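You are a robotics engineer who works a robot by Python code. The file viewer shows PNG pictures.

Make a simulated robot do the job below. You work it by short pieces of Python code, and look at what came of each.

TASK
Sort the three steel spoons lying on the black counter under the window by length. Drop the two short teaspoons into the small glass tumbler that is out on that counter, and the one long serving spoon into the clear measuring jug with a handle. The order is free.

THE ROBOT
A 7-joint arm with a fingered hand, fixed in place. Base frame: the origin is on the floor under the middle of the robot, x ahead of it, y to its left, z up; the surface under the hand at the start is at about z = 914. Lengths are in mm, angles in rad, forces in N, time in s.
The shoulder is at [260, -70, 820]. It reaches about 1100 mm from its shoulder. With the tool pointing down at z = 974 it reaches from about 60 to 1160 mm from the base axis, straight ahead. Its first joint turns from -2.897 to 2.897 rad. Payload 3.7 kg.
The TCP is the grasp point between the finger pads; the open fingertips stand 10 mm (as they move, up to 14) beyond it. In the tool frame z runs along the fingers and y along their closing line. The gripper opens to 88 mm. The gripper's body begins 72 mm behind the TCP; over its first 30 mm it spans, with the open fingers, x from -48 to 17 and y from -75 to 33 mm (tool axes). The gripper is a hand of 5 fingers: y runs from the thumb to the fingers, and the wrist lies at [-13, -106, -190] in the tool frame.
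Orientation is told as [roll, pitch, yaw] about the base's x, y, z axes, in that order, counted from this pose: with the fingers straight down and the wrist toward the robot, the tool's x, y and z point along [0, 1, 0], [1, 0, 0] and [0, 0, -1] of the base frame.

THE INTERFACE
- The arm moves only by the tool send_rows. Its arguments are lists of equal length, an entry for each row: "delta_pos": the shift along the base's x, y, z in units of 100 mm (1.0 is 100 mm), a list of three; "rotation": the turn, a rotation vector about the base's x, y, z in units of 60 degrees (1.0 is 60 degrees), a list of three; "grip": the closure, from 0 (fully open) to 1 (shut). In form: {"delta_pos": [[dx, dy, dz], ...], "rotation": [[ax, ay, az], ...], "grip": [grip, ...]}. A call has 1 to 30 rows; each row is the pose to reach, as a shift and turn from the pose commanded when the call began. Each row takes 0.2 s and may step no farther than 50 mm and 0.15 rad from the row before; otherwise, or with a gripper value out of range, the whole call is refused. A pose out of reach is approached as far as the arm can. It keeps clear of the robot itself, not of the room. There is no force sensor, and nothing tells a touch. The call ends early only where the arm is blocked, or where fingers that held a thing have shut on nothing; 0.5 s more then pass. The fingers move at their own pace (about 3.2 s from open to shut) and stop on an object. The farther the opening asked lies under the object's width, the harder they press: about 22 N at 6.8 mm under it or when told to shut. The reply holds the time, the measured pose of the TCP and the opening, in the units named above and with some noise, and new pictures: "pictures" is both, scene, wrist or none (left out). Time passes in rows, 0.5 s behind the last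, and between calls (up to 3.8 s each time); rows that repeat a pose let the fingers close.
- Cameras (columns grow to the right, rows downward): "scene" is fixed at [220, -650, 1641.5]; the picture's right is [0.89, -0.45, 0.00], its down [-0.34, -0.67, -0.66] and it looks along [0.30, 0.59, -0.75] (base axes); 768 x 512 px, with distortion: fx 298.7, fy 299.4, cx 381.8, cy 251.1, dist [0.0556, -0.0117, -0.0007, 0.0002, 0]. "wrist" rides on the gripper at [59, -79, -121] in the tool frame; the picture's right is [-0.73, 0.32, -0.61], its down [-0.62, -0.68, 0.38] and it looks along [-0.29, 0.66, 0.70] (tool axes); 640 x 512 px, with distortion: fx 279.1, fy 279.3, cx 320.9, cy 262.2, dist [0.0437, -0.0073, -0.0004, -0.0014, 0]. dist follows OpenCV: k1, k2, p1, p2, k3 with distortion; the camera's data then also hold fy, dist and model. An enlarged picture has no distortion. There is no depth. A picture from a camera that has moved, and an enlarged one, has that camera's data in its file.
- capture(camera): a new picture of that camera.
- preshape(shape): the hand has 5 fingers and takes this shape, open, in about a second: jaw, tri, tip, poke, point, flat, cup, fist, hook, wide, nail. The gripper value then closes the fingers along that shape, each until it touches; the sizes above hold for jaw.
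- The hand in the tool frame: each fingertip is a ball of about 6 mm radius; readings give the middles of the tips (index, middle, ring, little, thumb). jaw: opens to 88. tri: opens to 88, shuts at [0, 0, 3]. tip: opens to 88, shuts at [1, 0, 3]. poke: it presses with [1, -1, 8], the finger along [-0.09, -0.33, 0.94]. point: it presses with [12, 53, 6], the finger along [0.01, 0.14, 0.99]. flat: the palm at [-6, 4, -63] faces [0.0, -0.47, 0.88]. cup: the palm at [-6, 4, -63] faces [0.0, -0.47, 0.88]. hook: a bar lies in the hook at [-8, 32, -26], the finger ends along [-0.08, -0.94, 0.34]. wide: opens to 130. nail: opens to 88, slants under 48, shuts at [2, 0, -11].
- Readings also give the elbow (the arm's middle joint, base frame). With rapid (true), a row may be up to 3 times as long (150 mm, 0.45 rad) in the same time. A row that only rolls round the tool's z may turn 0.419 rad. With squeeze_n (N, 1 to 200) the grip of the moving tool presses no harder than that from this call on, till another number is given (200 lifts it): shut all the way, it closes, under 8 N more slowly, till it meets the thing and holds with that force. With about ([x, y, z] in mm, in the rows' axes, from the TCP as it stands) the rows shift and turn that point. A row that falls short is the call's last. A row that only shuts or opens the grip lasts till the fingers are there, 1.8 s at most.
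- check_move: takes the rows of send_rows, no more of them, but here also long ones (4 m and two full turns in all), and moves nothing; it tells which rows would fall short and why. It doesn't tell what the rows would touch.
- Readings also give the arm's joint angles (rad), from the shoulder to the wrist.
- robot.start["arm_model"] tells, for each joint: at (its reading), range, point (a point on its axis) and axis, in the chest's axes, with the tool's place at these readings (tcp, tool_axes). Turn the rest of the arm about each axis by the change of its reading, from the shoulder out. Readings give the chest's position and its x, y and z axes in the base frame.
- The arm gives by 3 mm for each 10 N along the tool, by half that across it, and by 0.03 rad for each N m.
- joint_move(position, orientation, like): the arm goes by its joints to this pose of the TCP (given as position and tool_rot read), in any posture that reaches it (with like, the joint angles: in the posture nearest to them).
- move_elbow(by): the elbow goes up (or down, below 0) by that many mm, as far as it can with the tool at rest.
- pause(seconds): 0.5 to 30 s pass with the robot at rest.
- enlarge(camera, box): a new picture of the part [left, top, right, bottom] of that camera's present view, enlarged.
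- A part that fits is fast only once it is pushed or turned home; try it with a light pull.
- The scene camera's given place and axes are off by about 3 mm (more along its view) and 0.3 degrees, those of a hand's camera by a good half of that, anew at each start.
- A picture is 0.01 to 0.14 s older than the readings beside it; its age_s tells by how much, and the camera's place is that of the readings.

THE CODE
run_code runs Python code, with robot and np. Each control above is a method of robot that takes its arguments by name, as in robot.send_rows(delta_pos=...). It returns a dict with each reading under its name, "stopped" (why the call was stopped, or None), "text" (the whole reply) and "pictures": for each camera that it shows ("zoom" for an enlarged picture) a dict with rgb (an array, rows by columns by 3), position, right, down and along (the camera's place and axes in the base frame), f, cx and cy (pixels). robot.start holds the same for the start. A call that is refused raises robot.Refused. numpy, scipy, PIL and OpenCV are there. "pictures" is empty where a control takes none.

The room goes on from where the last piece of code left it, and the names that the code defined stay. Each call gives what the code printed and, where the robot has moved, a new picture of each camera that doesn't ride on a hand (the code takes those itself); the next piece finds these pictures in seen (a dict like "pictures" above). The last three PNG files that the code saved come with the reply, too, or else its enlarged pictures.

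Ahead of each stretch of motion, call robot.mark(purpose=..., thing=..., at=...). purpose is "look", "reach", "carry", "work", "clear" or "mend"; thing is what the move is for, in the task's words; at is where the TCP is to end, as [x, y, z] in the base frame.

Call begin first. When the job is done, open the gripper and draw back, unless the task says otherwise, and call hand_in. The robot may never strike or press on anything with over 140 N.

Request:
begin()

```text
The code runs in /workdir/runs/start0.
t: 0.0
position: [598.3, -253.1, 1334.0]
tool_rot: [0.0, -0.001, -0.003]
finger_gap: 87.9
shape: jaw
fingertips: [[4.2, 49.3, 1.9], [-9.0, 50.5, 2.6], [-23.2, 49.7, -0.4], [-36.0, 48.5, -16.4], [0.1, -49.9, 0.7]]
joint angles: [0.183, -0.19, -0.363, 1.236, 0.258, 1.522, -0.497]
elbow: [207.2, -73.9, 1284.1]
chest position: [260.9, 0.7, 820.2]
chest axes: [[1.0, -0.0002, -0.0008], [0.0002, 1.0, 0.0005], [0.0008, -0.0005, 1.0]]
at 0 s; pictures: scene
```

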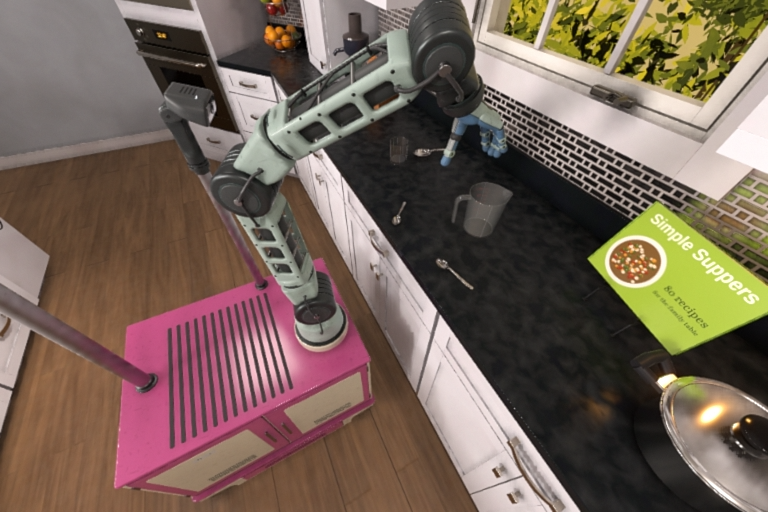

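```python
from PIL import Image
import cv2
print({k:(v if k not in('pictures',) else list(v.keys())) for k,v in robot.start.items()})
w=robot.capture(camera='wrist')
print(w.keys())
W0=w['pictures']['wrist']
print({k:v for k,v in W0.items() if k!='rgb'})
Image.fromarray(W0['rgb']).save('w0.png')
z=robot.enlarge(camera='scene',box=[360,110,540,310])
Z0=z['pictures']['zoom']
print({k:v for k,v in Z0.items() if k!='rgb'},Z0['rgb'].shape)
Image.fromarray(Z0['rgb']).save('z0.png')
S0=robot.start['pictures']['scene']
print({k:v for k,v in S0.items() if k!='rgb'})
```

```text
{'stopped': None, 'text': 't: 0.0\nposition: [598.3, -253.1, 1334.0]\ntool_rot: [0.0, -0.001, -0.003]\nfinger_gap: 87.9\nshape: jaw\nfingertips: [[4.2, 49.3, 1.9], [-9.0, 50.5, 2.6], [-23.2, 49.7, -0.4], [-36.0, 48.5, -16.4], [0.1, -49.9, 0.7]]\njoint angles: [0.183, -0.19, -0.363, 1.236, 0.258, 1.522, -0.497]\nelbow: [207.2, -73.9, 1284.1]\nchest position: [260.9, 0.7, 820.2]\nchest axes: [[1.0, -0.0002, -0.0008], [0.0002, 1.0, 0.0005], [0.0008, -0.0005, 1.0]]', 't': 0.0, 'position': [598.3, -253.1, 1334.0], 'tool_rot': [0.0, -0.001, -0.003], 'finger_gap': 87.9, 'shape': 'jaw', 'fingertips': [[4.2, 49.3, 1.9], [-9.0, 50.5, 2.6], [-23.2, 49.7, -0.4], [-36.0, 48.5, -16.4], [0.1, -49.9, 0.7]], 'joint angles': [0.183, -0.19, -0.363, 1.236, 0.258, 1.522, -0.497], 'elbow': [207.2, -73.9, 1284.1], 'chest position': [260.9, 0.7, 820.2], 'chest axes': [[1.0, -0.0002, -0.0008], [0.0002, 1.0, 0.0005], [0.0008, -0.0005, 1.0]], 'pictures': ['scene', 'wrist'], 'arm_model': {'at': [0.18413, -0.19042, -0.36303, 1.23604, 0.25866, 1.52228, -0.49707], 'range': [[-2.86234, 2.86234], [-1.46608, 2.05949], [-2.56563, 2.56563], [0.03491, 2.56563], [-2.86234, 2.86234], [-2.00713, 2.00713], [-3.00197, 3.00197]], 'point': [[-0.5,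 -69.7, -159.4], [-0.6, -69.6, 0.6], [-26.8, -64.7, 137.9], [-52.8, -74.8, 465.9], [24.9, -129.4, 567.2], [230.0, -263.5, 705.2], [272.2, -263.5, 649.3]], 'axis': [[0.0008, -0.0005, -1.0], [0.1831, 0.9831, -0.0004], [-0.1869, 0.0352, 0.9817], [0.5138, 0.8553, 0.0672], [0.7294, -0.4767, 0.4906], [0.3812, 0.8788, 0.2872], [0.6027, -0.0007, -0.7979]], 'slides': [False, False, False, False, False, False, False], 'tcp': [336.2, -251.0, 515.5], 'tool_axes': [[0.0007, 1.0, -0.0003], [1.0, -0.0007, 0.0012], [0.0012, -0.0003, -1.0]]}}
dict_keys(['stopped', 'text', 'taken', 'pictures'])
{'position': array([ 520.1, -194.1, 1454. ]), 'right': array([ 0.3216, -0.7254,  0.6085]), 'down': array([-0.6823, -0.6232, -0.3824]), 'along': array([ 0.6565, -0.2922, -0.6954]), 'f': 279.1, 'cx': 320.9, 'cy': 262.2, 'fy': 279.3, 'dist': array([ 0.0437, -0.0073, -0.0004, -0.0014,  0.    ]), 'model': 'radial', 'age_s': 0.039}
{'position': array([ 220. , -650. , 1641.5]), 'right': array([ 0.8933, -0.4495,  0.    ]), 'down': array([-0.3359, -0.6676, -0.6644]), 'along': array([ 0.2987,  0.5935, -0.7473]), 'f': 773.8, 'cx': 210.3, 'cy': 360.0, 'age_s': 0.062} (512, 768, 3)
{'position': array([ 220. , -650. , 1641.5]), 'right': array([ 0.8933, -0.4495,  0.    ]), 'down': array([-0.3359, -0.6676, -0.6644]), 'along': array([ 0.2987,  0.5935, -0.7473]), 'f': 298.7, 'cx': 381.8, 'cy': 251.1, 'fy': 299.4, 'dist': array([ 0.0556, -0.0117, -0.0007,  0.0002,  0.    ]), 'model': 'radial', 'age_s': 0.062}
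at 0 s; pictures: w0.png, z0.png
```

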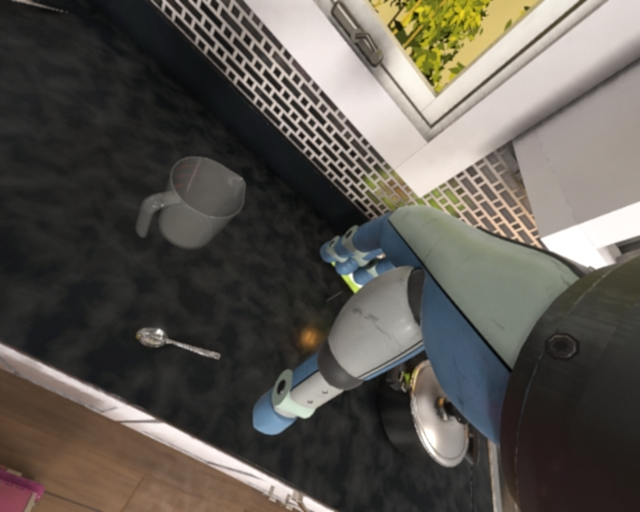

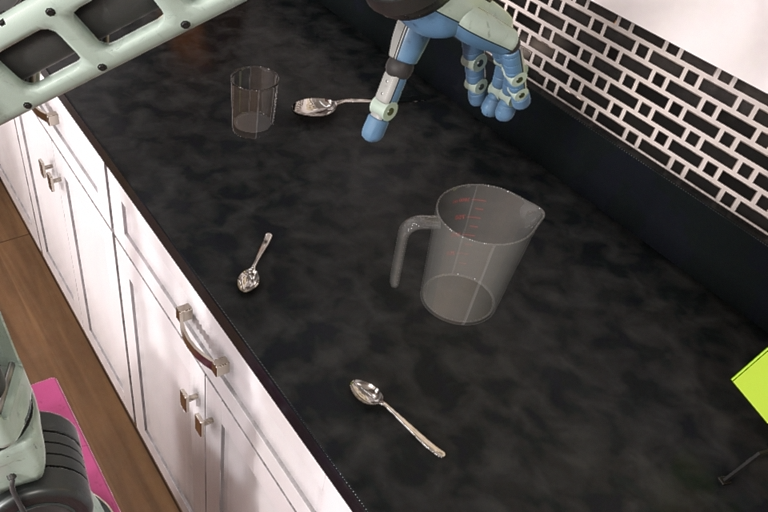

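```python
def ray(P,u,v):
    if 'dist' in P and P.get('dist') is not None:
        K=np.array([[P['f'],0,P['cx']],[0,P['fy'],P['cy']],[0,0,1]])
        x,y=cv2.undistortPoints(np.array([[[u,v]]],float),K,np.array(P['dist'],float))[0,0]
    else:
        x=(u-P['cx'])/P['f'];y=(v-P['cy'])/P['f']
    d=np.array(P['along'])+x*np.array(P['right'])+y*np.array(P['down'])
    return np.array(P['position'],float),d/np.linalg.norm(d)
def onz(P,u,v,z=914):
    o,d=ray(P,u,v);return o+d*(z-o[2])/d[2]
def proj(P,X):
    X=np.atleast_2d(np.array(X,float))-P['position']
    c=np.stack([X@P['right'],X@P['down'],X@P['along']],1)
    K=np.array([[P['f'],0,P['cx']],[0,P.get('fy',P['f']),P['cy']],[0,0,1]])
    D=np.array(P['dist'],float) if P.get('dist') is not None else np.zeros(5)
    return cv2.projectPoints(c,np.zeros(3),np.zeros(3),K,D)[0][:,0,:]
def tri(*rs):
    A=np.zeros((3,3));b=np.zeros(3)
    for o,d in rs:
        M=np.eye(3)-np.outer(d,d);A+=M;b+=M@o
    X=np.linalg.solve(A,b)
    return X,[float(np.linalg.norm(np.cross(X-o,d))) for o,d in rs]
def zoom(cam,box,name):
    P=robot.enlarge(camera=cam,box=[int(b) for b in box])['pictures']['zoom']
    Image.fromarray(P['rgb']).save(name);return P
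np.set_printoptions(precision=2,suppress=True)
ZA=zoom('scene',[425,250,485,295],'za.png')
ZB=zoom('scene',[370,193,430,233],'zb.png')
ZC=zoom('scene',[380,122,480,180],'zc.png')
```

```text
at 0 s; pictures: za.png, zb.png, zc.png
```

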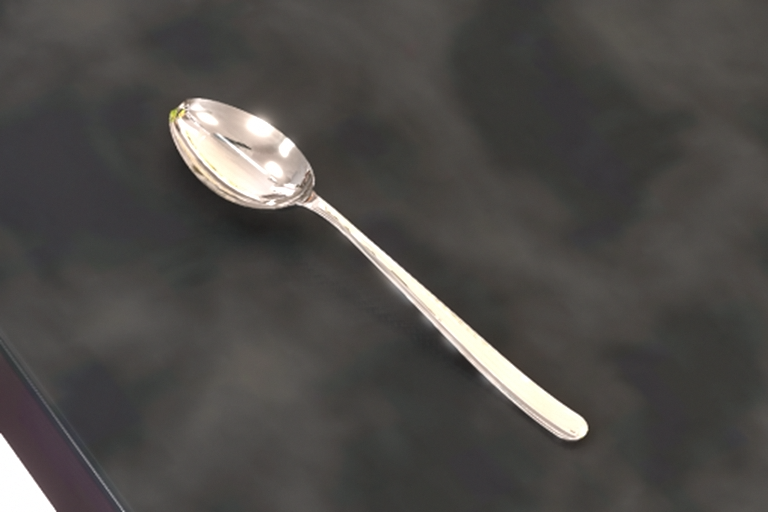

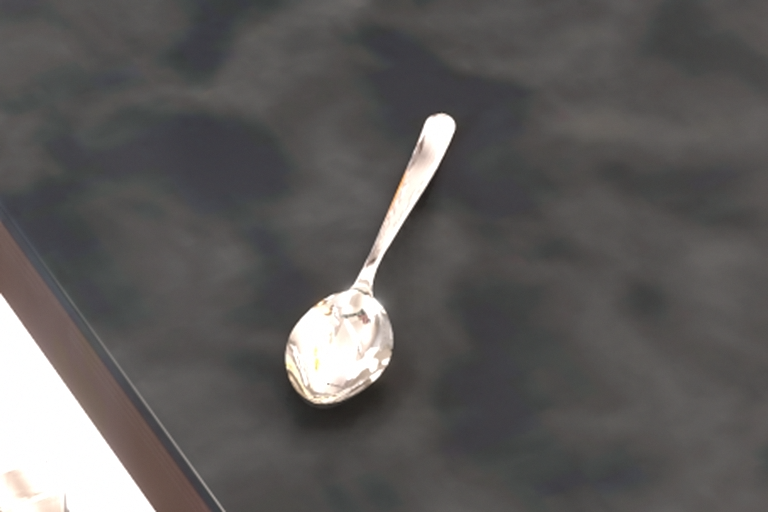

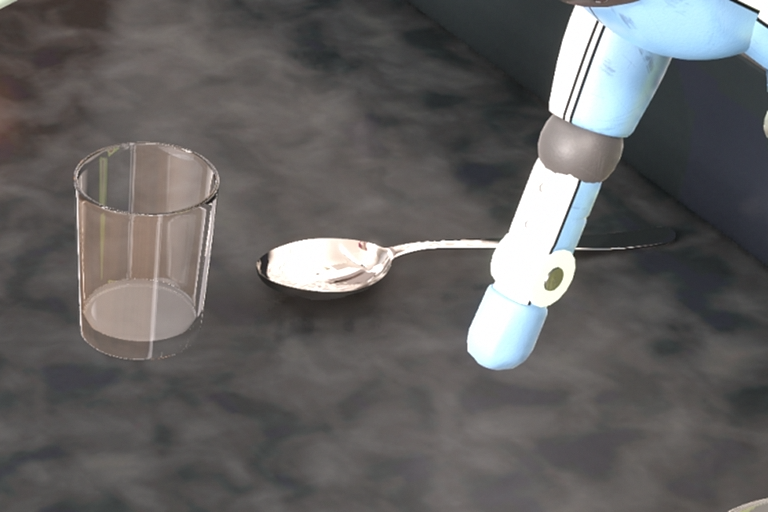

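```python
WA=zoom('wrist',[125,305,230,385],'wa.png')
WJ=zoom('wrist',[120,145,260,257],'wj.png')
ZJ=zoom('scene',[435,175,530,242],'zj.png')
```

```text
at 0 s; pictures: wa.png, wj.png, zj.png
```

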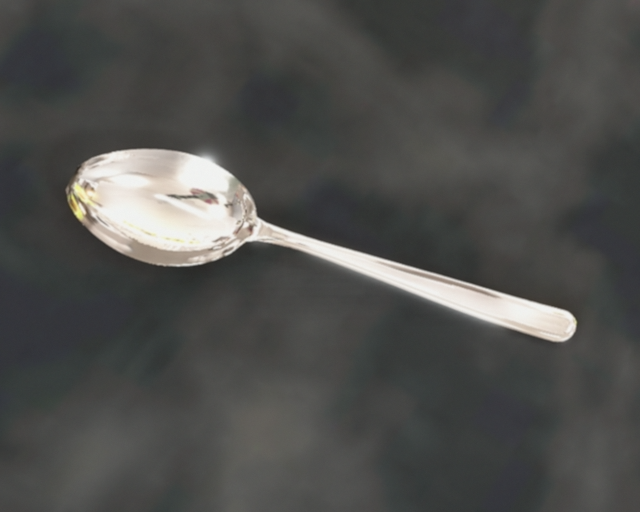

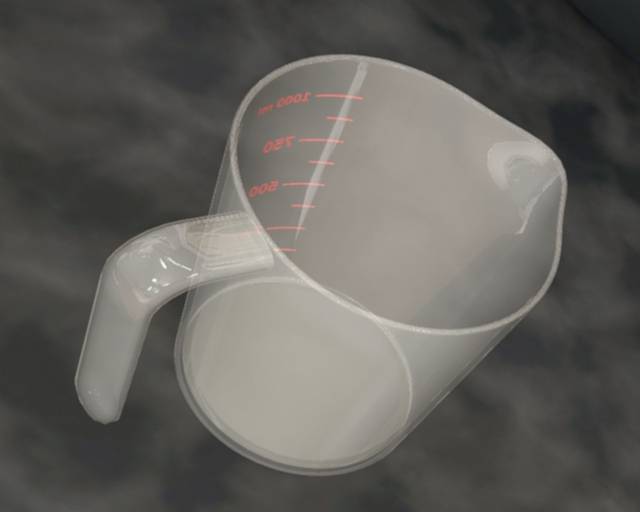

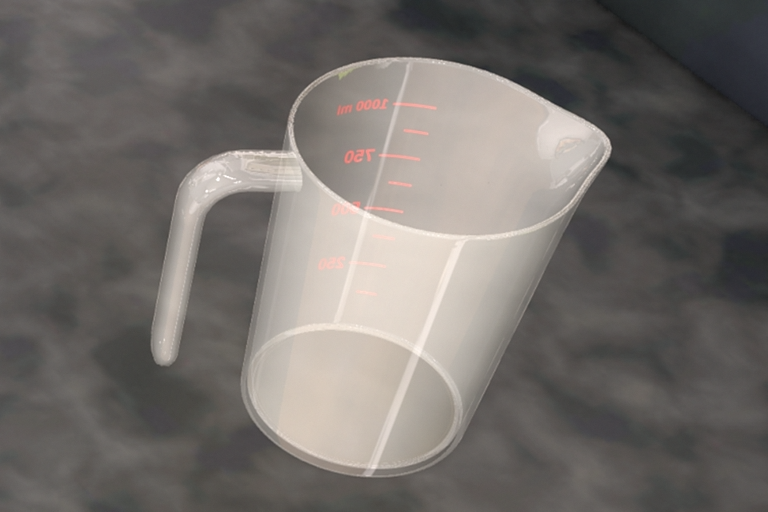

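```python
print('A tip',tri(ray(ZA,176,106),ray(WA,67,190)))
print('A neck',tri(ray(ZA,309,199),ray(WA,257,230)))
print('A end',tri(ray(ZA,583,435),ray(WA,576,328)))
print('jug 1000 right',tri(ray(ZJ,436,108),ray(WJ,362,98)))
print('jug 750 right',tri(ray(ZJ,420,159),ray(WJ,344,142)))
print('jug spout',tri(ray(ZJ,610,143),ray(WJ,562,164)))
print('jug handle end',tri(ray(ZJ,163,360),ray(WJ,98,412)))
for n,P,pts in [('A',ZA,[(176,106,924),(309,199,924),(583,435,916)]),('B',ZB,[(318,406,922),(364,287,922),(443,114,916)]),('C',ZC,[(256,266,928),(392,252,928),(430,244,932),(677,234,917)])]:
    X=[onz(P,*p) for p in pts];print(n,X,np.linalg.norm(X[0]-X[-1]))
from scipy.optimize import least_squares
def circ(P,pts,z):
    X=np.array([onz(P,u,v,z)[:2] for u,v in pts])
    r=least_squares(lambda p:np.linalg.norm(X-p[:2],axis=1)-p[2],[*X.mean(0),30])
    return r.x,np.abs(r.fun).max()
tb=[(80,330),(88,345),(110,356),(140,360),(170,357),(192,345),(202,328)]
tr=[(74,178),(85,157),(110,146),(145,142),(180,147),(208,162),(220,183),(208,203),(180,213),(145,215),(110,210),(85,198)]
print('tumb base',circ(ZC,tb,914))
for z in (990,1000,1005,1010,1020): print(z,circ(ZC,tr,z))
jb=[(241,385),(250,420),(280,451),(320,470),(370,477),(420,471),(455,448)]
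print('jug base',circ(ZJ,jb,914),circ(WJ,[(174,355),(185,400),(220,442),(270,468),(320,476),(370,464)],914))
jr=[(288,125),(300,92),(340,67),(400,57),(450,62),(305,168),(350,208),(400,228),(470,239),(530,232)]
jw=[(229,145),(245,97),(290,63),(345,54),(400,63),(240,195),(280,258),(340,301),(400,328),(450,334),(500,325)]
for z in (1050,1060,1070,1080): print(z,circ(ZJ,jr,z),circ(WJ,jw,z))
print('counter edge',onz(ZA,0,340),onz(ZA,130,511),onz(ZB,0,205),onz(ZB,222,511))
print('back',onz(ZC,410,0),onz(ZC,767,270),onz(ZJ,600,0),onz(ZJ,767,135))
```

```text
A tip (array([ 644.22, -186.1 ,  922.07]), [1.3380454276665554, 1.338045427666527])
A neck (array([ 659.3 , -229.15,  920.83]), [0.6973976955223445, 0.6973976955222558])
A end (array([ 684.04, -319.65,  910.88]), [0.03295330597764412, 0.03295330597768955])
jug 1000 right (array([ 909.73,  -75.58, 1026.42]), [0.7249955309261541, 0.7249955309261463])
jug 750 right (array([ 907.6 ,  -77.66, 1000.79]), [0.6977174558175377, 0.6977174558177706])
jug spout (array([ 932.42, -148.71, 1050.08]), [0.3404815534521282, 0.34048155345246195])
jug handle end (array([777.63, -82.84, 937.79]), [1.1176905967728639, 1.117690596773072])
A [array([ 644.37, -187.83,  924.  ]), array([ 658.06, -231.22,  924.  ]), array([ 680.83, -321.97,  916.  ])] 139.23292874663872
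B [array([603.27,  10.55, 922.  ]), array([637.89,  47.48, 922.  ]), array([699.37, 110.1 , 916.  ])] 138.49780318874585
C [array([895.09, 378.71, 928.  ]), array([974.14, 356.23, 928.  ]), array([994.63, 348.11, 932.  ]), array([1149.89,  312.16,  917.  ])] 263.57714391207105
tumb base (array([815.43, 372.61,  35.24]), np.float64(0.6502395421263287))
990 (array([829.14, 396.13,  40.78]), np.float64(1.5200915220557292))
1000 (array([819.79, 380.07,  40.16]), np.float64(1.496759341588266))
1005 (array([815.12, 372.04,  39.85]), np.float64(1.4850932517384337))
1010 (array([810.44, 364.01,  39.53]), np.float64(1.4734271609559286))
1020 (array([801.09, 347.95,  38.91]), np.float64(1.4500949809895616))
jug base (array([ 858.5 , -124.34,   49.87]), np.float64(1.0317185536248488)) (array([ 859.15, -119.12,   49.69]), np.float64(0.16809590676528074))
1050 (array([ 868.42, -116.91,   60.64]), np.float64(0.7220189634443273)) (array([ 866.24, -117.33,   60.72]), np.float64(0.6819715788649106))
1060 (array([ 857.45, -125.92,   59.62]), np.float64(0.7098123873479736)) (array([ 857.67, -119.23,   59.22]), np.float64(0.6650910942215589))
1070 (array([ 846.49, -134.93,   58.59]), np.float64(0.6976058116777395)) (array([ 849.1 , -121.13,   57.71]), np.float64(0.6482106096353419))
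1080 (array([ 835.53, -143.95,   57.56]), np.float64(0.6853992355891947)) (array([ 840.54, -123.03,   56.21]), np.float64(0.6313301249119192))
counter edge [ 564.11 -227.99  914.  ] [ 565.36 -288.22  914.  ] [565.3  133.98 914.  ] [565.04  -6.54 914.  ]
back [1181.17  650.29  914.  ] [1175.97  259.22  914.  ] [1180.93   65.44  914.  ] [1173.43  -64.28  914.  ]
at 0 s; pictures: none, as the robot has not moved
```

```python
from scipy.spatial.transform import Rotation as Rot, Slerp
R0=np.array([[0,1,0],[1,0,0],[0,0,-1]],float).T
def Rof(rpy): return Rot.from_euler('xyz',rpy).as_matrix()@R0
def Ryt(yaw,tilt=0):
    # yaw about base z (deg); tilt about tool y so that tool +x points down
    return Rot.from_euler('z',yaw,degrees=True).as_matrix()@R0@Rot.from_euler('y',-tilt,degrees=True).as_matrix()
assert Ryt(0,90)[2,0]<-0.99
cmd={'p':np.array(robot.start['position'],float),'R':Rof([0,0,0]),'g':0.0}
LOG=[]
def mkrows(poses):
    dp=[((p-cmd['p'])/100).tolist() for p,R,g in poses]
    ro=[(Rot.from_matrix(R@cmd['R'].T).as_rotvec()/(np.pi/3)).tolist() for p,R,g in poses]
    return dict(delta_pos=dp,rotation=ro,grip=[float(g) for p,R,g in poses])
def send(poses,**kw):
    r=robot.send_rows(**mkrows(poses),**kw)
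    cmd.update(p=np.array(poses[-1][0],float),R=poses[-1][1],g=poses[-1][2])
    LOG.append(r);print(r['text']);print('stopped',r['stopped'],'cmd',cmd['p']);return r
def line(p,R,g,n,ease=True,start=None):
    p0,Ra=(cmd['p'],cmd['R']) if start is None else start[:2]
    sl=Slerp([0,1],Rot.from_matrix([Ra,R]));out=[]
    for i in range(1,n+1):
        t=i/n;s=(t*t*(3-2*t)) if ease else t
        out.append((p0+(np.array(p,float)-p0)*s,sl(s).as_matrix(),g))
    return out
tipA=np.array([644.3,-186.0]);endA=np.array([683,-319.5]);dA=(endA-tipA)/np.linalg.norm(endA-tipA)
gA=tipA+85*dA;yawA=np.degrees(np.arctan2(-dA[1],-dA[0]))-90
print(gA,yawA)
robot.mark(purpose='reach',thing='first short teaspoon',at=[float(gA[0]),float(gA[1]),914])
r=robot.preshape(shape='nail');print(r['text'])
r=send(line([*gA,965],Ryt(yawA),0.76,13),pictures='wrist')
W1=r['pictures']['wrist'];Image.fromarray(W1['rgb']).save('w1.png')
```

```text
[ 667.97 -267.64] 16.16622052162741
t: 0.9
position: [598.5, -253.2, 1334.1]
tool_rot: [0.002, 0.001, -0.003]
finger_gap: 88.0
shape: nail
fingertips: [[0.8, 49.1, 2.0], [-7.4, -3.4, -34.8], [-20.9, -7.5, -43.1], [-30.9, -7.0, -47.7], [0.1, -49.9, 0.7]]
joint angles: [0.185, -0.188, -0.363, 1.234, 0.26, 1.524, -0.497]
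elbow: [207.5, -74.9, 1285.1]
chest position: [260.9, 0.8, 820.2]
chest axes: [[1.0, 0.0, -0.0008], [0.0, 1.0, 0.0005], [0.0008, -0.0005, 1.0]]
t: 4.6
position: [667.5, -265.5, 965.4]
tool_rot: [0.002, -0.002, 0.28]
finger_gap: 21.0
shape: nail
fingertips: [[2.1, 15.9, -9.7], [-7.3, -2.6, -39.5], [-21.7, -6.1, -45.5], [-30.7, -7.1, -51.9], [1.6, -16.7, -11.9]]
joint angles: [0.049, -0.122, -0.559, 2.1, 0.611, 0.813, -1.25]
elbow: [236.9, -90.0, 1286.4]
joints allow a turn about the tool's z of: [3.665, -2.094]
chest position: [261.0, 0.7, 820.1]
chest axes: [[1.0, 0.0, -0.0008], [0.0, 1.0, 0.0006], [0.0008, -0.0006, 1.0]]
stopped None cmd [ 667.97 -267.64  965.  ]
at 5 s; pictures: scene, w1.png
```

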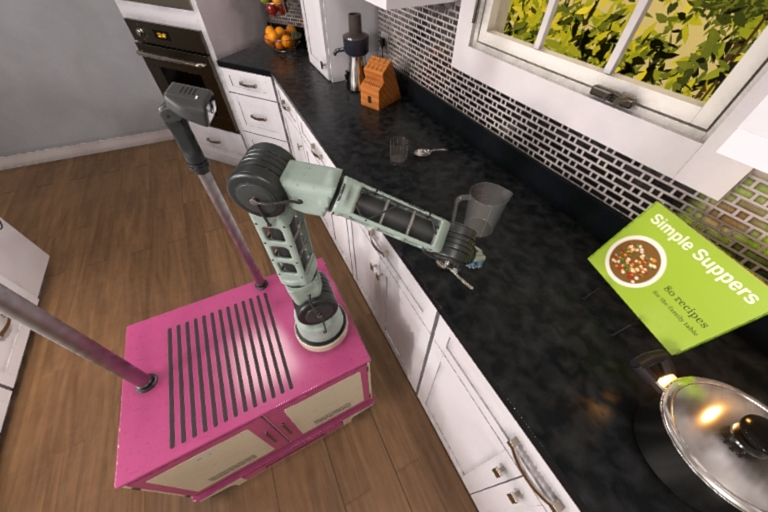

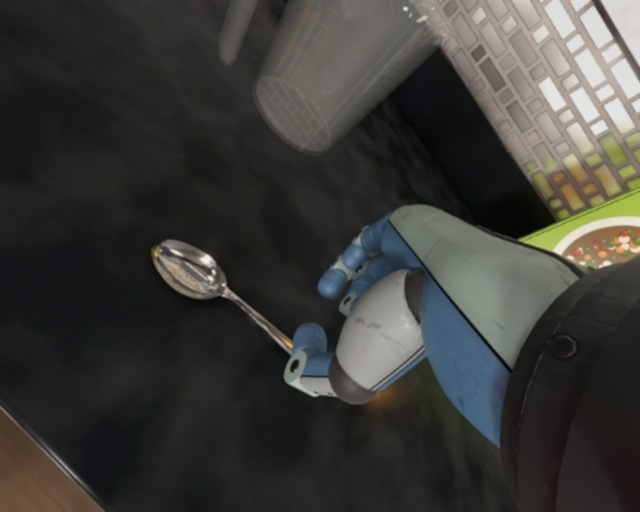

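```python
WA1=zoom('wrist',[140,215,365,395],'wa1.png')
WF1=zoom('wrist',[270,245,390,385],'wf1.png')
ZC=zoom('scene',[382,125,458,175],'zc.png')
print({k:v for k,v in WA1.items() if k!='rgb'})
print({k:v for k,v in WF1.items() if k!='rgb'})
print({k:v for k,v in W1.items() if k!='rgb'})
p=np.array(r['position']);R=Rof(r['tool_rot'])
for t in (r['fingertips'][0],r['fingertips'][4]): print(proj(WF1,p+R@np.array(t)),proj(WA1,p+R@np.array(t)))
print(proj(WA1,[[644.22,-186.1,922.07],[659.3,-229.15,920.83],[*gA,918]]))
```

```text
{'position': array([ 574. , -232.2, 1085.4]), 'right': array([ 0.51, -0.61,  0.61]), 'down': array([-0.48, -0.79, -0.39]), 'along': array([ 0.71, -0.09, -0.69]), 'f': 800.6, 'cx': 511.2, 'cy': 134.9, 'age_s': 0.046}
{'position': array([ 574. , -232.2, 1085.4]), 'right': array([ 0.51, -0.61,  0.61]), 'down': array([-0.48, -0.79, -0.39]), 'along': array([ 0.71, -0.09, -0.69]), 'f': 1028.1, 'cx': 286.5, 'cy': 63.3, 'age_s': 0.046}
{'position': array([ 574. , -232.2, 1085.4]), 'right': array([ 0.51, -0.61,  0.61]), 'down': array([-0.48, -0.79, -0.39]), 'along': array([ 0.71, -0.09, -0.69]), 'f': 279.1, 'cx': 320.9, 'cy': 262.2, 'fy': 279.3, 'dist': array([ 0.04, -0.01, -0.  , -0.  ,  0.  ]), 'model': 'radial', 'age_s': 0.046}
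[[318.37 141.45]] [[536.02 195.76]]
[[255.66 321.53]] [[487.18 335.99]]
[[ 52.57 100.73]
 [245.57 227.91]
 [374.61 338.83]]
at 5 s; pictures: wa1.png, wf1.png, zc.png
```

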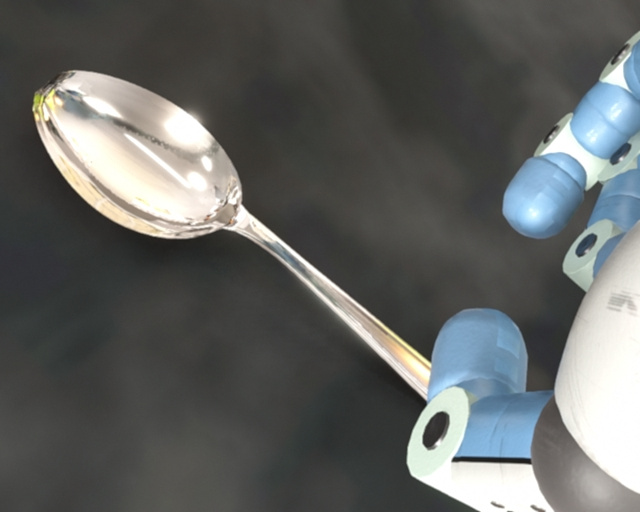

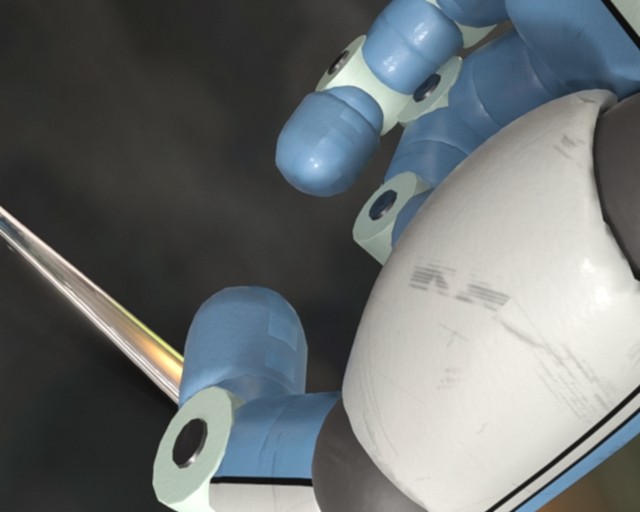

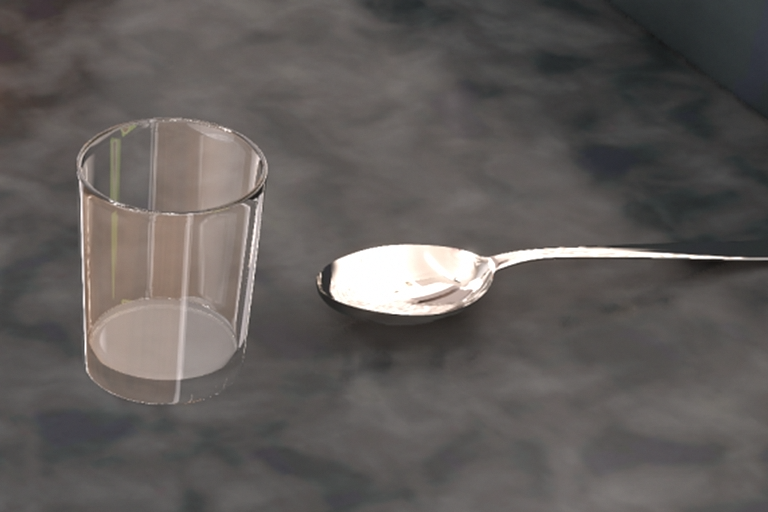

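```python
print('tip',tri(ray(ZA,176,106),ray(WA,67,190),ray(WA1,45,84)),tri(ray(WA,67,190),ray(WA1,45,84)))
print('neck',tri(ray(ZA,309,199),ray(WA,257,230),ray(WA1,236,218)),tri(ray(WA,257,230),ray(WA1,236,218)))
print('jug handle end',tri(ray(ZJ,163,360),ray(WJ,98,412),ray(W1,227,59)))
for z in (916,919,922,925):
    print(z,[onz(WA1,u,v,z) for u,v in [(236,218),(300,267),(360,323),(420,378)]])
# handle centre line: intersect rays of WA1 with the curve seen in ZA and WA
def curve_hit(Pa,uv,Pb,poly):
    o,d=ray(Pa,*uv);best=None
    poly=np.array(poly,float)
    pts=np.concatenate([np.linspace(poly[i],poly[i+1],60) for i in range(len(poly)-1)])
    for q in pts:
        X,e=tri((o,d),ray(Pb,*q))
        if best is None or e[0]<best[1]: best=(X,e[0])
    return best
for uv in [(300,267),(360,323),(420,378)]:
    print(curve_hit(WA1,uv,ZA,[(309,199),(350,231),(400,278),(450,326),(500,371),(540,406),(575,428)]),curve_hit(WA1,uv,WA,[(257,230),(300,242),(350,260),(400,276),(450,293),(500,309),(560,325)]))
WJ1=zoom('wrist',[205,0,405,160],'wj1.png')
ZC=zoom('scene',[400,130,464,173],'zc.png')
```

```text
tip (array([ 644.32, -185.01,  922.71]), [2.067153989461991, 1.4741953196937219, 2.3007369686554333]) (array([ 640.61, -185.63,  932.61]), [0.020603657552230557, 0.020603657552239623])
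neck (array([ 659.88, -227.89,  919.41]), [1.1734944076220886, 1.3241234895203624, 1.7682039029160521]) (array([ 656.82, -227.41,  926.14]), [1.1439179328122493, 1.1439179328121196])
jug handle end (array([773.67, -84.72, 944.72]), [3.1916944369527998, 0.9766722421751783, 2.4865916147544587])
916 [array([ 661.55, -225.99,  916.  ]), array([ 666.02, -243.7 ,  916.  ]), array([ 668.77, -262.89,  916.  ]), array([ 671.8 , -282.72,  916.  ])]
919 [array([ 660. , -226.1,  919. ]), array([ 664.39, -243.5 ,  919.  ]), array([ 667.09, -262.35,  919.  ]), array([ 670.07, -281.83,  919.  ])]
922 [array([ 658.45, -226.21,  922.  ]), array([ 662.76, -243.29,  922.  ]), array([ 665.41, -261.81,  922.  ]), array([ 668.34, -280.93,  922.  ])]
925 [array([ 656.9 , -226.32,  925.  ]), array([ 661.13, -243.09,  925.  ]), array([ 663.73, -261.26,  925.  ]), array([ 666.61, -280.04,  925.  ])]
(array([ 663.14, -243.34,  921.27]), 0.014644368390703204) (array([ 661.58, -243.12,  924.15]), 0.028590955172360107)
(array([ 666.49, -262.15,  920.09]), 0.008756577601941838) (array([ 667.11, -262.36,  918.97]), 0.0061344168357754265)
(array([ 671.14, -282.38,  917.14]), 0.004611273398292122) (array([ 673.15, -283.38,  913.7 ]), 0.03638843355035596)
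at 5 s; pictures: wj1.png, zc.png
```

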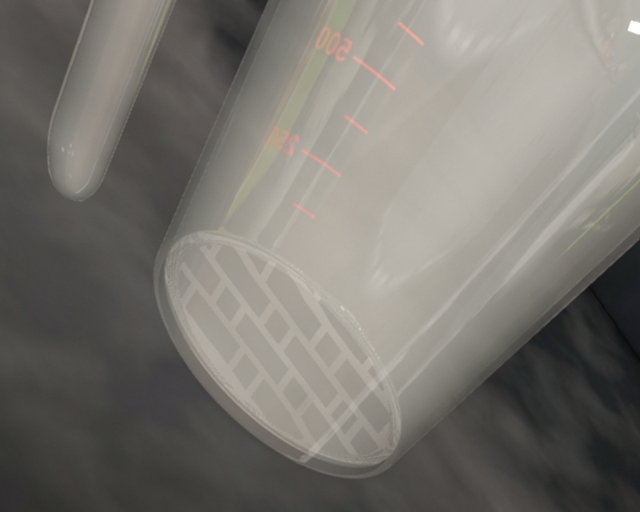

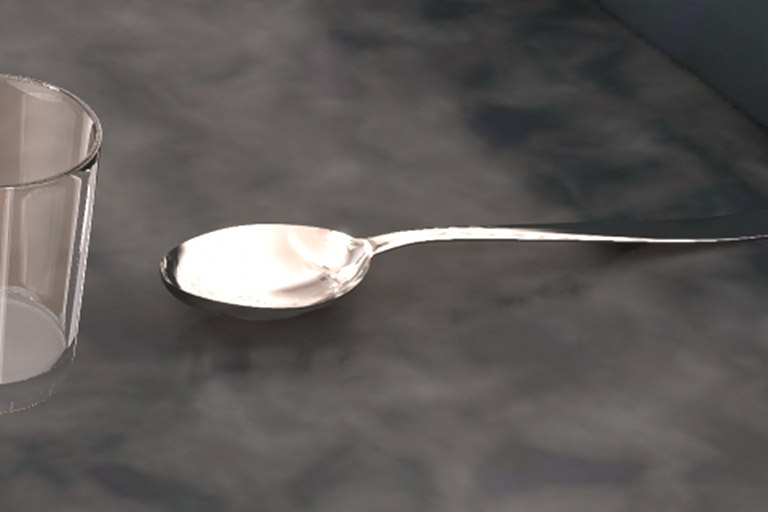

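```python
r=send(line([669,-270.5,909],Ryt(yawA),0.76,5),pictures='wrist')
W2=r['pictures']['wrist']
WA2=zoom('wrist',[130,130,390,390],'wa2.png')
WF2=zoom('wrist',[260,250,380,370],'wf2.png')
```

```text
t: 5.9
position: [668.2, -269.4, 908.0]
tool_rot: [0.002, -0.002, 0.282]
finger_gap: 21.0
shape: nail
fingertips: [[2.6, 15.7, -10.9], [-7.3, -2.6, -39.5], [-21.7, -6.1, -45.5], [-30.7, -7.1, -51.9], [1.6, -16.7, -11.9]]
joint angles: [0.044, -0.054, -0.599, 2.185, 0.754, 0.733, -1.435]
elbow: [268.8, -94.8, 1291.4]
joints allow a turn about the tool's z of: [0.524, -2.094]
chest position: [261.0, 0.7, 820.1]
chest axes: [[1.0, 0.0, -0.0009], [0.0, 1.0, 0.0006], [0.0009, -0.0006, 1.0]]
stopped None cmd [ 669.  -270.5  909. ]
at 6 s; pictures: scene, wa2.png, wf2.png
```

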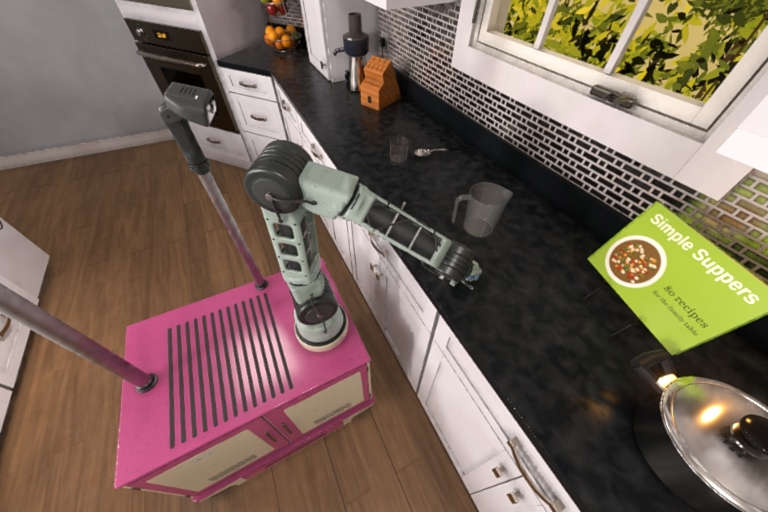

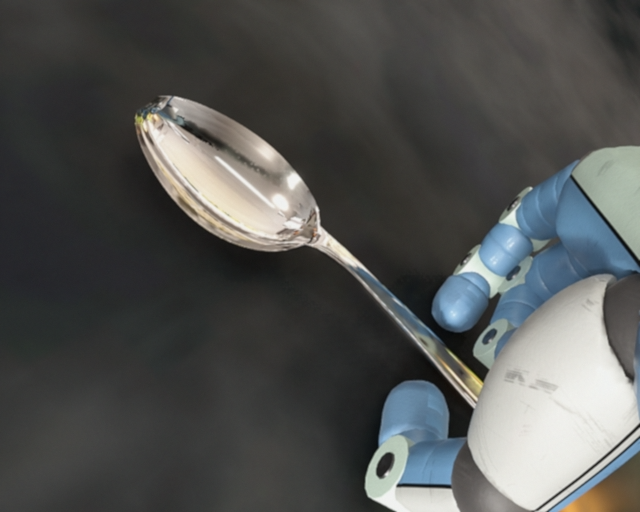

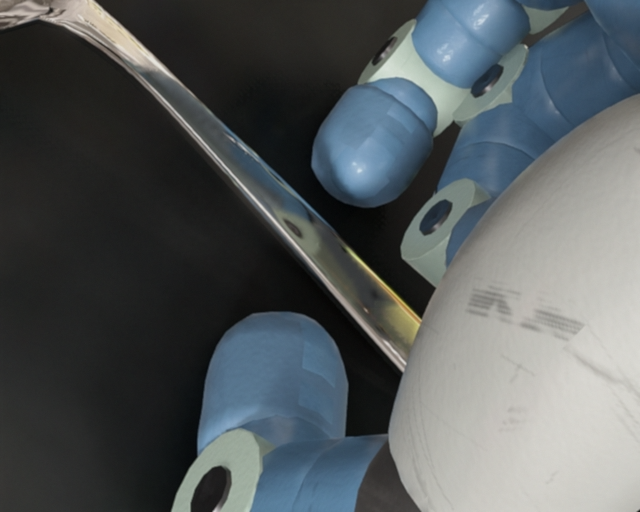

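```python
r=send([(cmd['p'],cmd['R'],1.0)],squeeze_n=6,pictures='wrist')
WF3=zoom('wrist',[260,250,380,370],'wf3.png')
```

```text
t: 7.6
position: [668.0, -269.4, 907.5]
tool_rot: [0.002, -0.002, 0.28]
finger_gap: 1.4
shape: nail
fingertips: [[4.0, 3.5, -12.4], [-6.7, -2.7, -44.7], [-21.0, -5.9, -49.4], [-30.3, -6.9, -53.9], [2.6, -7.1, -13.5]]
joint angles: [0.044, -0.054, -0.599, 2.185, 0.756, 0.733, -1.435]
elbow: [268.8, -94.8, 1291.4]
joints allow a turn about the tool's z of: [0.524, -2.094]
chest position: [261.0, 0.7, 820.1]
chest axes: [[1.0, 0.0, -0.0009], [0.0, 1.0, 0.0006], [0.0009, -0.0006, 1.0]]
stopped None cmd [ 669.  -270.5  909. ]
at 8 s; pictures: scene, wf3.png
```

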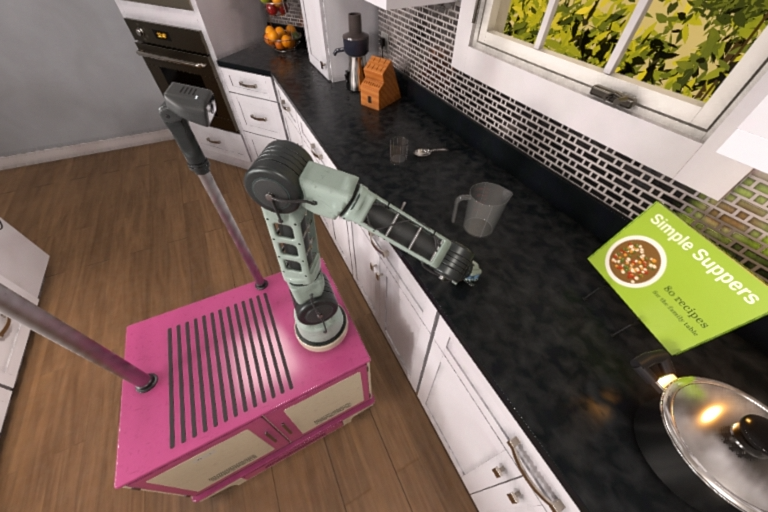

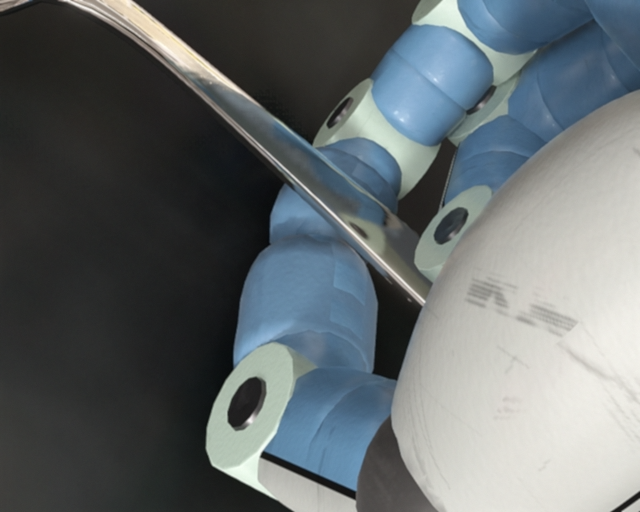

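```python
W3=robot.capture(camera='wrist')['pictures']['wrist'];Image.fromarray(W3['rgb']).save('w3.png')
WA3=zoom('wrist',[130,130,390,390],'wa3.png')
ZA3=zoom('scene',[420,235,500,300],'za3.png')
print('tip',tri(ray(WA2,148,104),ray(WA1,45,84)),tri(ray(WA2,148,104),ray(WA1,45,84),ray(WA,67,190),ray(ZA,176,106)))
print('neck',tri(ray(WA2,317,237),ray(WA1,236,218)),tri(ray(WA2,317,237),ray(WA1,236,218),ray(ZA,309,199),ray(WA,257,230)))
for uv in [(150,75),(230,160),(305,238),(400,335)]:
    print(curve_hit(WF2,uv,ZA,[(309,199),(350,231),(400,278),(450,326),(500,371),(540,406),(575,428)]),curve_hit(WF2,uv,WA1,[(236,218),(300,267),(360,323),(420,378)]))
```

```text
tip (array([ 643.18, -184.43,  927.51]), [0.4806541842402718, 0.4806541842401841]) (array([ 643.8 , -185.16,  924.95]), [1.6941530572533134, 1.7723887284759365, 1.4459092799395858, 2.8755391277184192])
neck (array([ 654.56, -226.61,  929.58]), [0.12386999362873635, 0.12386999362879597]) (array([ 659.84, -227.49,  920.58]), [1.9909521900418377, 1.4564142257862567, 1.647073605926261, 1.7356217372164722])
(array([ 651.17, -238.14,  936.53]), 0.668542174621455) (array([ 657.39, -238.21,  929.79]), 0.055707089358653324)
(array([ 649.82, -249.08,  940.76]), 0.0007910788867236004) (array([ 661.64, -251.21,  926.21]), 0.042323280406266935)
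(array([ 657.54, -261.9 ,  933.  ]), 0.003966322211184363) (array([ 664.23, -264.09,  924.89]), 0.010138441992685947)
(array([ 659.12, -276.9 ,  933.5 ]), 0.0032245093655836627) (array([ 666.64, -280.37,  924.74]), 0.27381085892980866)
at 8 s; pictures: w3.png, wa3.png, za3.png
```

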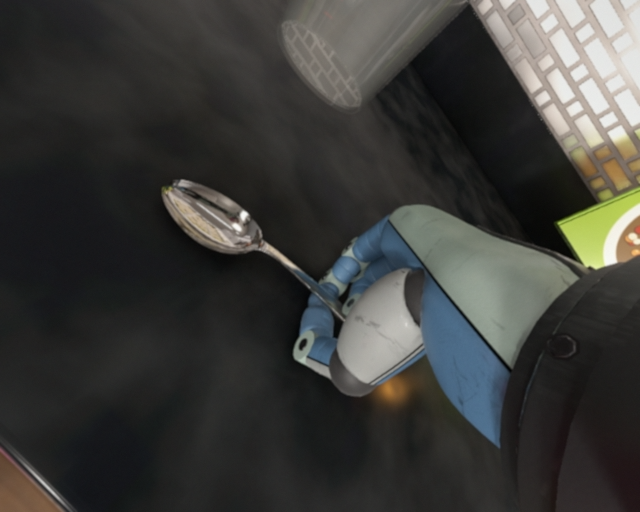

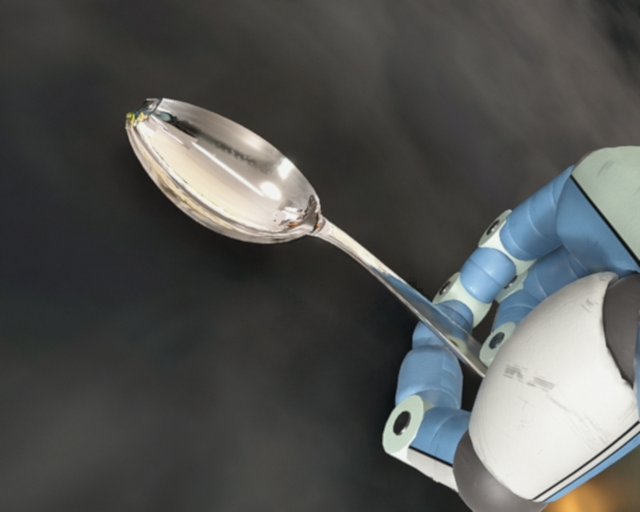

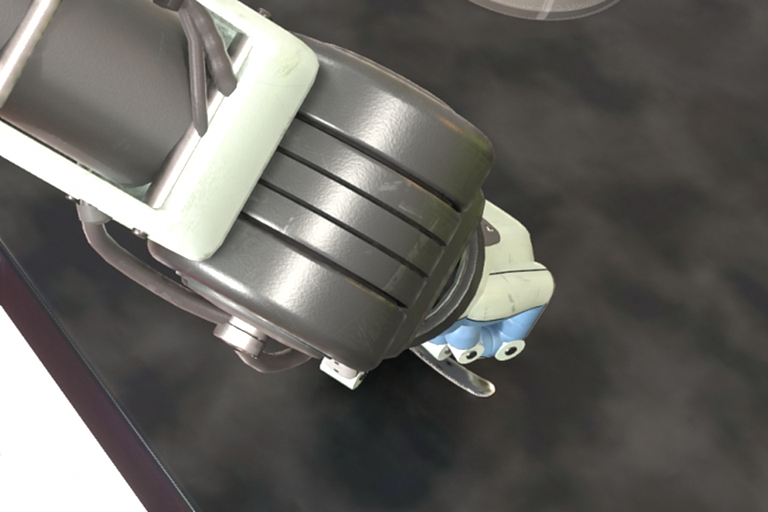

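```python
def ortho(P,x0,x1,y0,y1,z=914,s=3):
    xs=np.arange(x1,x0,-1/s);ys=np.arange(y1,y0,-1/s)
    X,Y=np.meshgrid(xs,ys,indexing='ij')
    uv=proj(P,np.stack([X.ravel(),Y.ravel(),np.full(X.size,z)],1)).reshape(*X.shape,2).astype(np.float32)
    return cv2.remap(P['rgb'],uv[...,0],uv[...,1],cv2.INTER_LINEAR)
def enh(im):
    g=im.astype(float).mean(2);m=g>0
    lo,hi=np.percentile(g[m],[1,75]);return np.clip((g-lo)/(hi-lo)*200,0,255).astype(np.uint8)
box=(600,760,-300,-130)
ims=[ortho(P,*box) for P in (ZA,WA,WA1,WA2)]
Image.fromarray(np.vstack([np.hstack([enh(i) for i in ims[:2]]),np.hstack([enh(i) for i in ims[2:]])])).save('o.png')
from scipy import ndimage as ni
def feat(im):
    g=im.astype(float).mean(2);med=np.median(g[g>0])
    bad=(g<3)|(g>med*1.7)|((im[...,2].astype(float)-im[...,0])>15)
    bad=ni.binary_dilation(bad,iterations=18);w=(~bad).astype(float);L=np.log(g+1)
    f=lambda s:ni.gaussian_filter(L*w,s)/(ni.gaussian_filter(w,s)+1e-6)
    return (f(2)-f(10))*w,w
def shift(a,b,s=3,m=24):
    fa,wa=feat(a);fb,wb=feat(b)
    from scipy.signal import fftconvolve as fc
    c=lambda u,v:fc(u,v[::-1,::-1],'same')
    C=c(fb,fa)/np.sqrt(np.maximum(c(fb**2,wa)*c(wb,fa**2),1e-9))
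    i0,j0=C.shape[0]//2,C.shape[1]//2
    Cs=C[i0-m:i0+m+1,j0-m:j0+m+1];i,j=np.unravel_index(Cs.argmax(),Cs.shape)
    return np.array([-(i-m)/s,-(j-m)/s]),round(float(Cs.max()),2)
for i in range(4): print(i,shift(ims[3],ims[i]),shift(ims[2],ims[i]))
```

```text
0 (array([-0.67, -5.67]), 0.75) (array([ 0.33, -6.  ]), 0.86)
1 (array([ 0., -2.]), 0.7) (array([ 1., -2.]), 0.9)
2 (array([-1.  , -0.67]), 0.75) (array([0., 0.]), 1.0)
3 (array([0., 0.]), 1.0) (array([1.  , 0.67]), 0.75)
at 8 s; pictures: o.png
```

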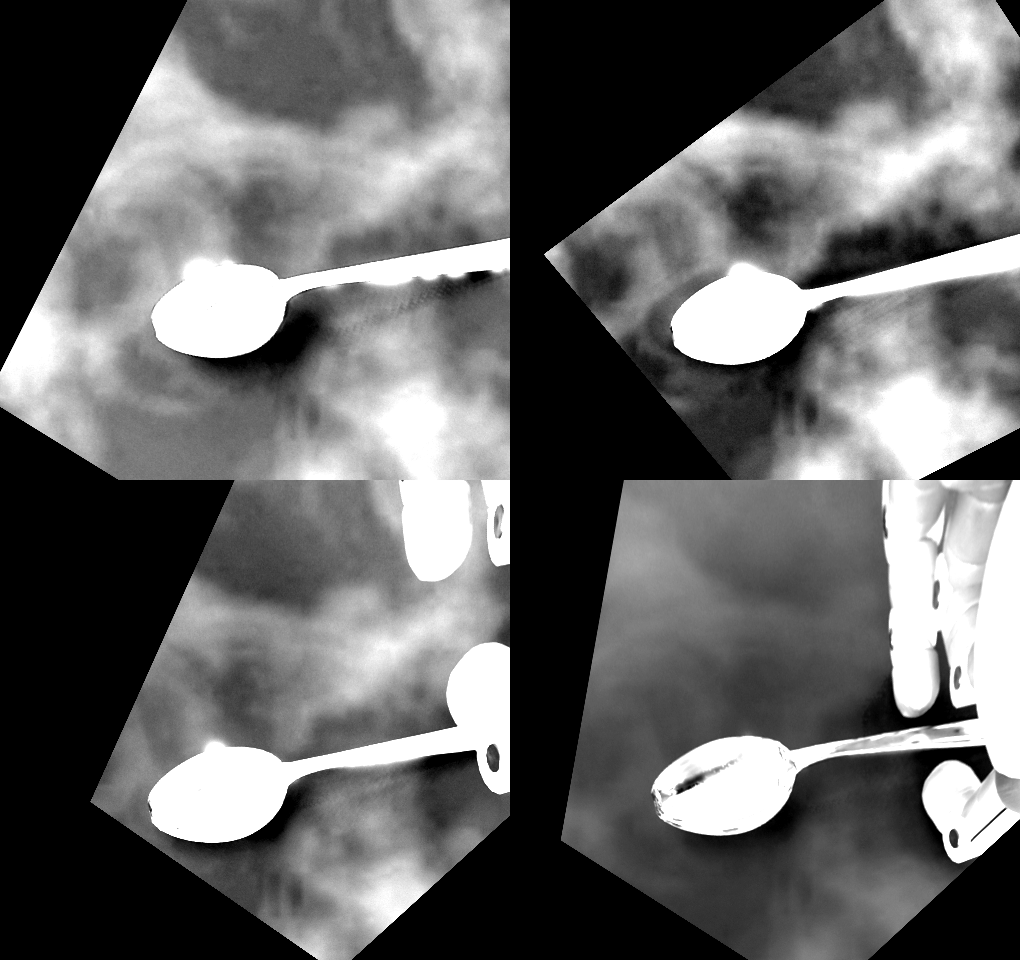

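```python
def moved(P,d):
    Q=dict(P);Q['position']=P['position']-np.array([d[0],d[1],0]);return Q
cZA=moved(ZA,(-0.67,-6.3));cWA=moved(WA,(0,-2.4));cWA1=moved(WA1,(-1,-0.67))
print('tip',tri(ray(WA2,148,104),ray(cWA1,45,84),ray(cWA,67,190),ray(cZA,176,106)))
print('neck',tri(ray(WA2,317,237),ray(cWA1,236,218),ray(cZA,309,199),ray(cWA,257,230)))
print('end',tri(ray(cZA,583,435),ray(cWA,576,328)))
pz=[(309,199),(350,231),(400,278),(450,326),(500,371),(540,406),(575,428)];pw=[(257,230),(300,242),(350,260),(400,276),(450,293),(500,309),(560,325)]
for uv in [(150,75),(230,160),(305,238),(400,335)]:
    print(curve_hit(WF2,uv,cZA,pz)[0],curve_hit(WF2,uv,cWA,pw)[0],curve_hit(WF2,uv,cWA1,[(236,218),(300,267),(360,323),(420,378)])[0])
for uv in pw[1:]: print(curve_hit(cWA,uv,cZA,pz))
print('now tip',onz(WA3,139,106,923),'neck',onz(WA3,318,225,928),'end',onz(moved(ZA3,(-0.67,-6.3)),492,393,930),'grip',onz(WF3,340,205,927.5))
```

```text
tip (array([ 643.03, -183.78,  927.48]), [1.0959150105379503, 0.8072475219807258, 1.3881379226597244, 0.04823656319353899])
neck (array([ 657.41, -226.07,  925.96]), [0.3410687902612664, 0.37928671163455696, 0.11047581297088228, 0.08433805130471925])
end (array([ 682.  , -315.8 ,  916.03]), [0.48620494643092566, 0.48620494643106144])
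[ 662.71 -238.32  923.11] [ 660.73 -238.27  925.59] [ 660.88 -238.3   925.42]
[ 667.19 -252.28  919.36] [ 664.06 -251.66  923.21] [ 665.19 -251.94  921.82]
[ 669.26 -265.71  918.8 ] [ 668.12 -265.39  920.17] [ 667.82 -265.25  920.54]
[ 674.08 -284.4   915.82] [ 672.99 -283.82  917.13] [ 668.68 -280.81  922.59]
(array([ 660.46, -236.93,  925.62]), 0.01465099060757908)
(array([ 663.51, -250.57,  924.38]), 0.020833254179583316)
(array([ 667.72, -264.6 ,  920.91]), 0.03350260675917016)
(array([ 671.68, -279.25,  918.05]), 0.012304561886050214)
(array([ 675.8 , -294.13,  915.76]), 0.02826331957434407)
(array([ 680.95, -311.62,  915.44]), 0.014467774624377405)
now tip [ 643.96 -182.7   923.  ] neck [ 657.65 -224.57  928.  ] end [ 682.66 -314.17  930.  ] grip [ 668.71 -263.84  927.5 ]
at 8 s; pictures: none, as the robot has not moved
```

```python
gA=np.array([665.6,-254.5])
robot.mark(purpose='mend',thing='first short teaspoon',at=[float(gA[0]),float(gA[1]),925])
p0=cmd['p'].copy()
rows=[(p0,cmd['R'],0.76)]+line([*gA,946],cmd['R'],0.76,3)
r=send(rows)
r=robot.preshape(shape='tri');print(r['text']);cmd['g']=0
rows=line([*gA,940],cmd['R'],0.76,12,ease=False)
rows=[(p,R,min(0.76,0.76*(i+2)/12)) for i,(p,R,g) in enumerate(rows)]
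r=send(rows,pictures='wrist')
W4=r['pictures']['wrist']
WA4=zoom('wrist',[130,170,390,410],'wa4.png')
WF4=zoom('wrist',[240,255,360,375],'wf4.png')
```

```text
t: 9.5
position: [663.9, -254.7, 946.4]
tool_rot: [0.002, -0.002, 0.282]
finger_gap: 21.2
shape: nail
fingertips: [[2.0, 17.0, -10.5], [-7.1, -2.8, -41.0], [-20.9, -5.9, -47.2], [-31.2, -6.7, -51.5], [1.6, -17.9, -10.8]]
joint angles: [0.04, -0.126, -0.548, 2.149, 0.63, 0.764, -1.267]
elbow: [236.1, -90.1, 1288.8]
joints allow a turn about the tool's z of: [3.491, -2.094]
chest position: [261.0, 0.7, 820.1]
chest axes: [[1.0, 0.0, -0.0009], [0.0, 1.0, 0.0006], [0.0009, -0.0006, 1.0]]
stopped None cmd [ 665.6 -254.5  946. ]
t: 10.4
position: [663.8, -254.8, 946.4]
tool_rot: [0.002, -0.002, 0.28]
finger_gap: 80.1
shape: tri
fingertips: [[7.5, 46.6, 3.3], [-8.6, 43.6, 4.1], [-20.9, -5.9, -47.2], [-31.2, -6.7, -51.5], [0.5, -49.8, 0.7]]
joint angles: [0.04, -0.126, -0.548, 2.149, 0.63, 0.764, -1.267]
elbow: [236.1, -90.1, 1288.8]
chest position: [261.0, 0.7, 820.1]
chest axes: [[1.0, 0.0, -0.0009], [0.0, 1.0, 0.0006], [0.0009, -0.0006, 1.0]]
t: 16.6
position: [663.9, -251.8, 941.1]
tool_rot: [0.002, -0.002, 0.28]
finger_gap: 21.0
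shape: tri
fingertips: [[6.2, 15.7, 3.0], [-6.9, 16.2, 2.3], [-20.9, -5.9, -47.2], [-29.9, -7.1, -52.8], [-0.1, -15.3, 1.7]]
joint angles: [0.037, -0.124, -0.548, 2.161, 0.641, 0.752, -1.278]
elbow: [235.1, -91.8, 1291.2]
joints allow a turn about the tool's z of: [3.491, -2.094]
chest position: [261.0, 0.7, 820.1]
chest axes: [[1.0, 0.0, -0.0009], [0.0, 1.0, 0.0006], [0.0009, -0.0006, 1.0]]
stopped None cmd [ 665.6 -254.5  940. ]
at 17 s; pictures: scene, wa4.png, wf4.png
```

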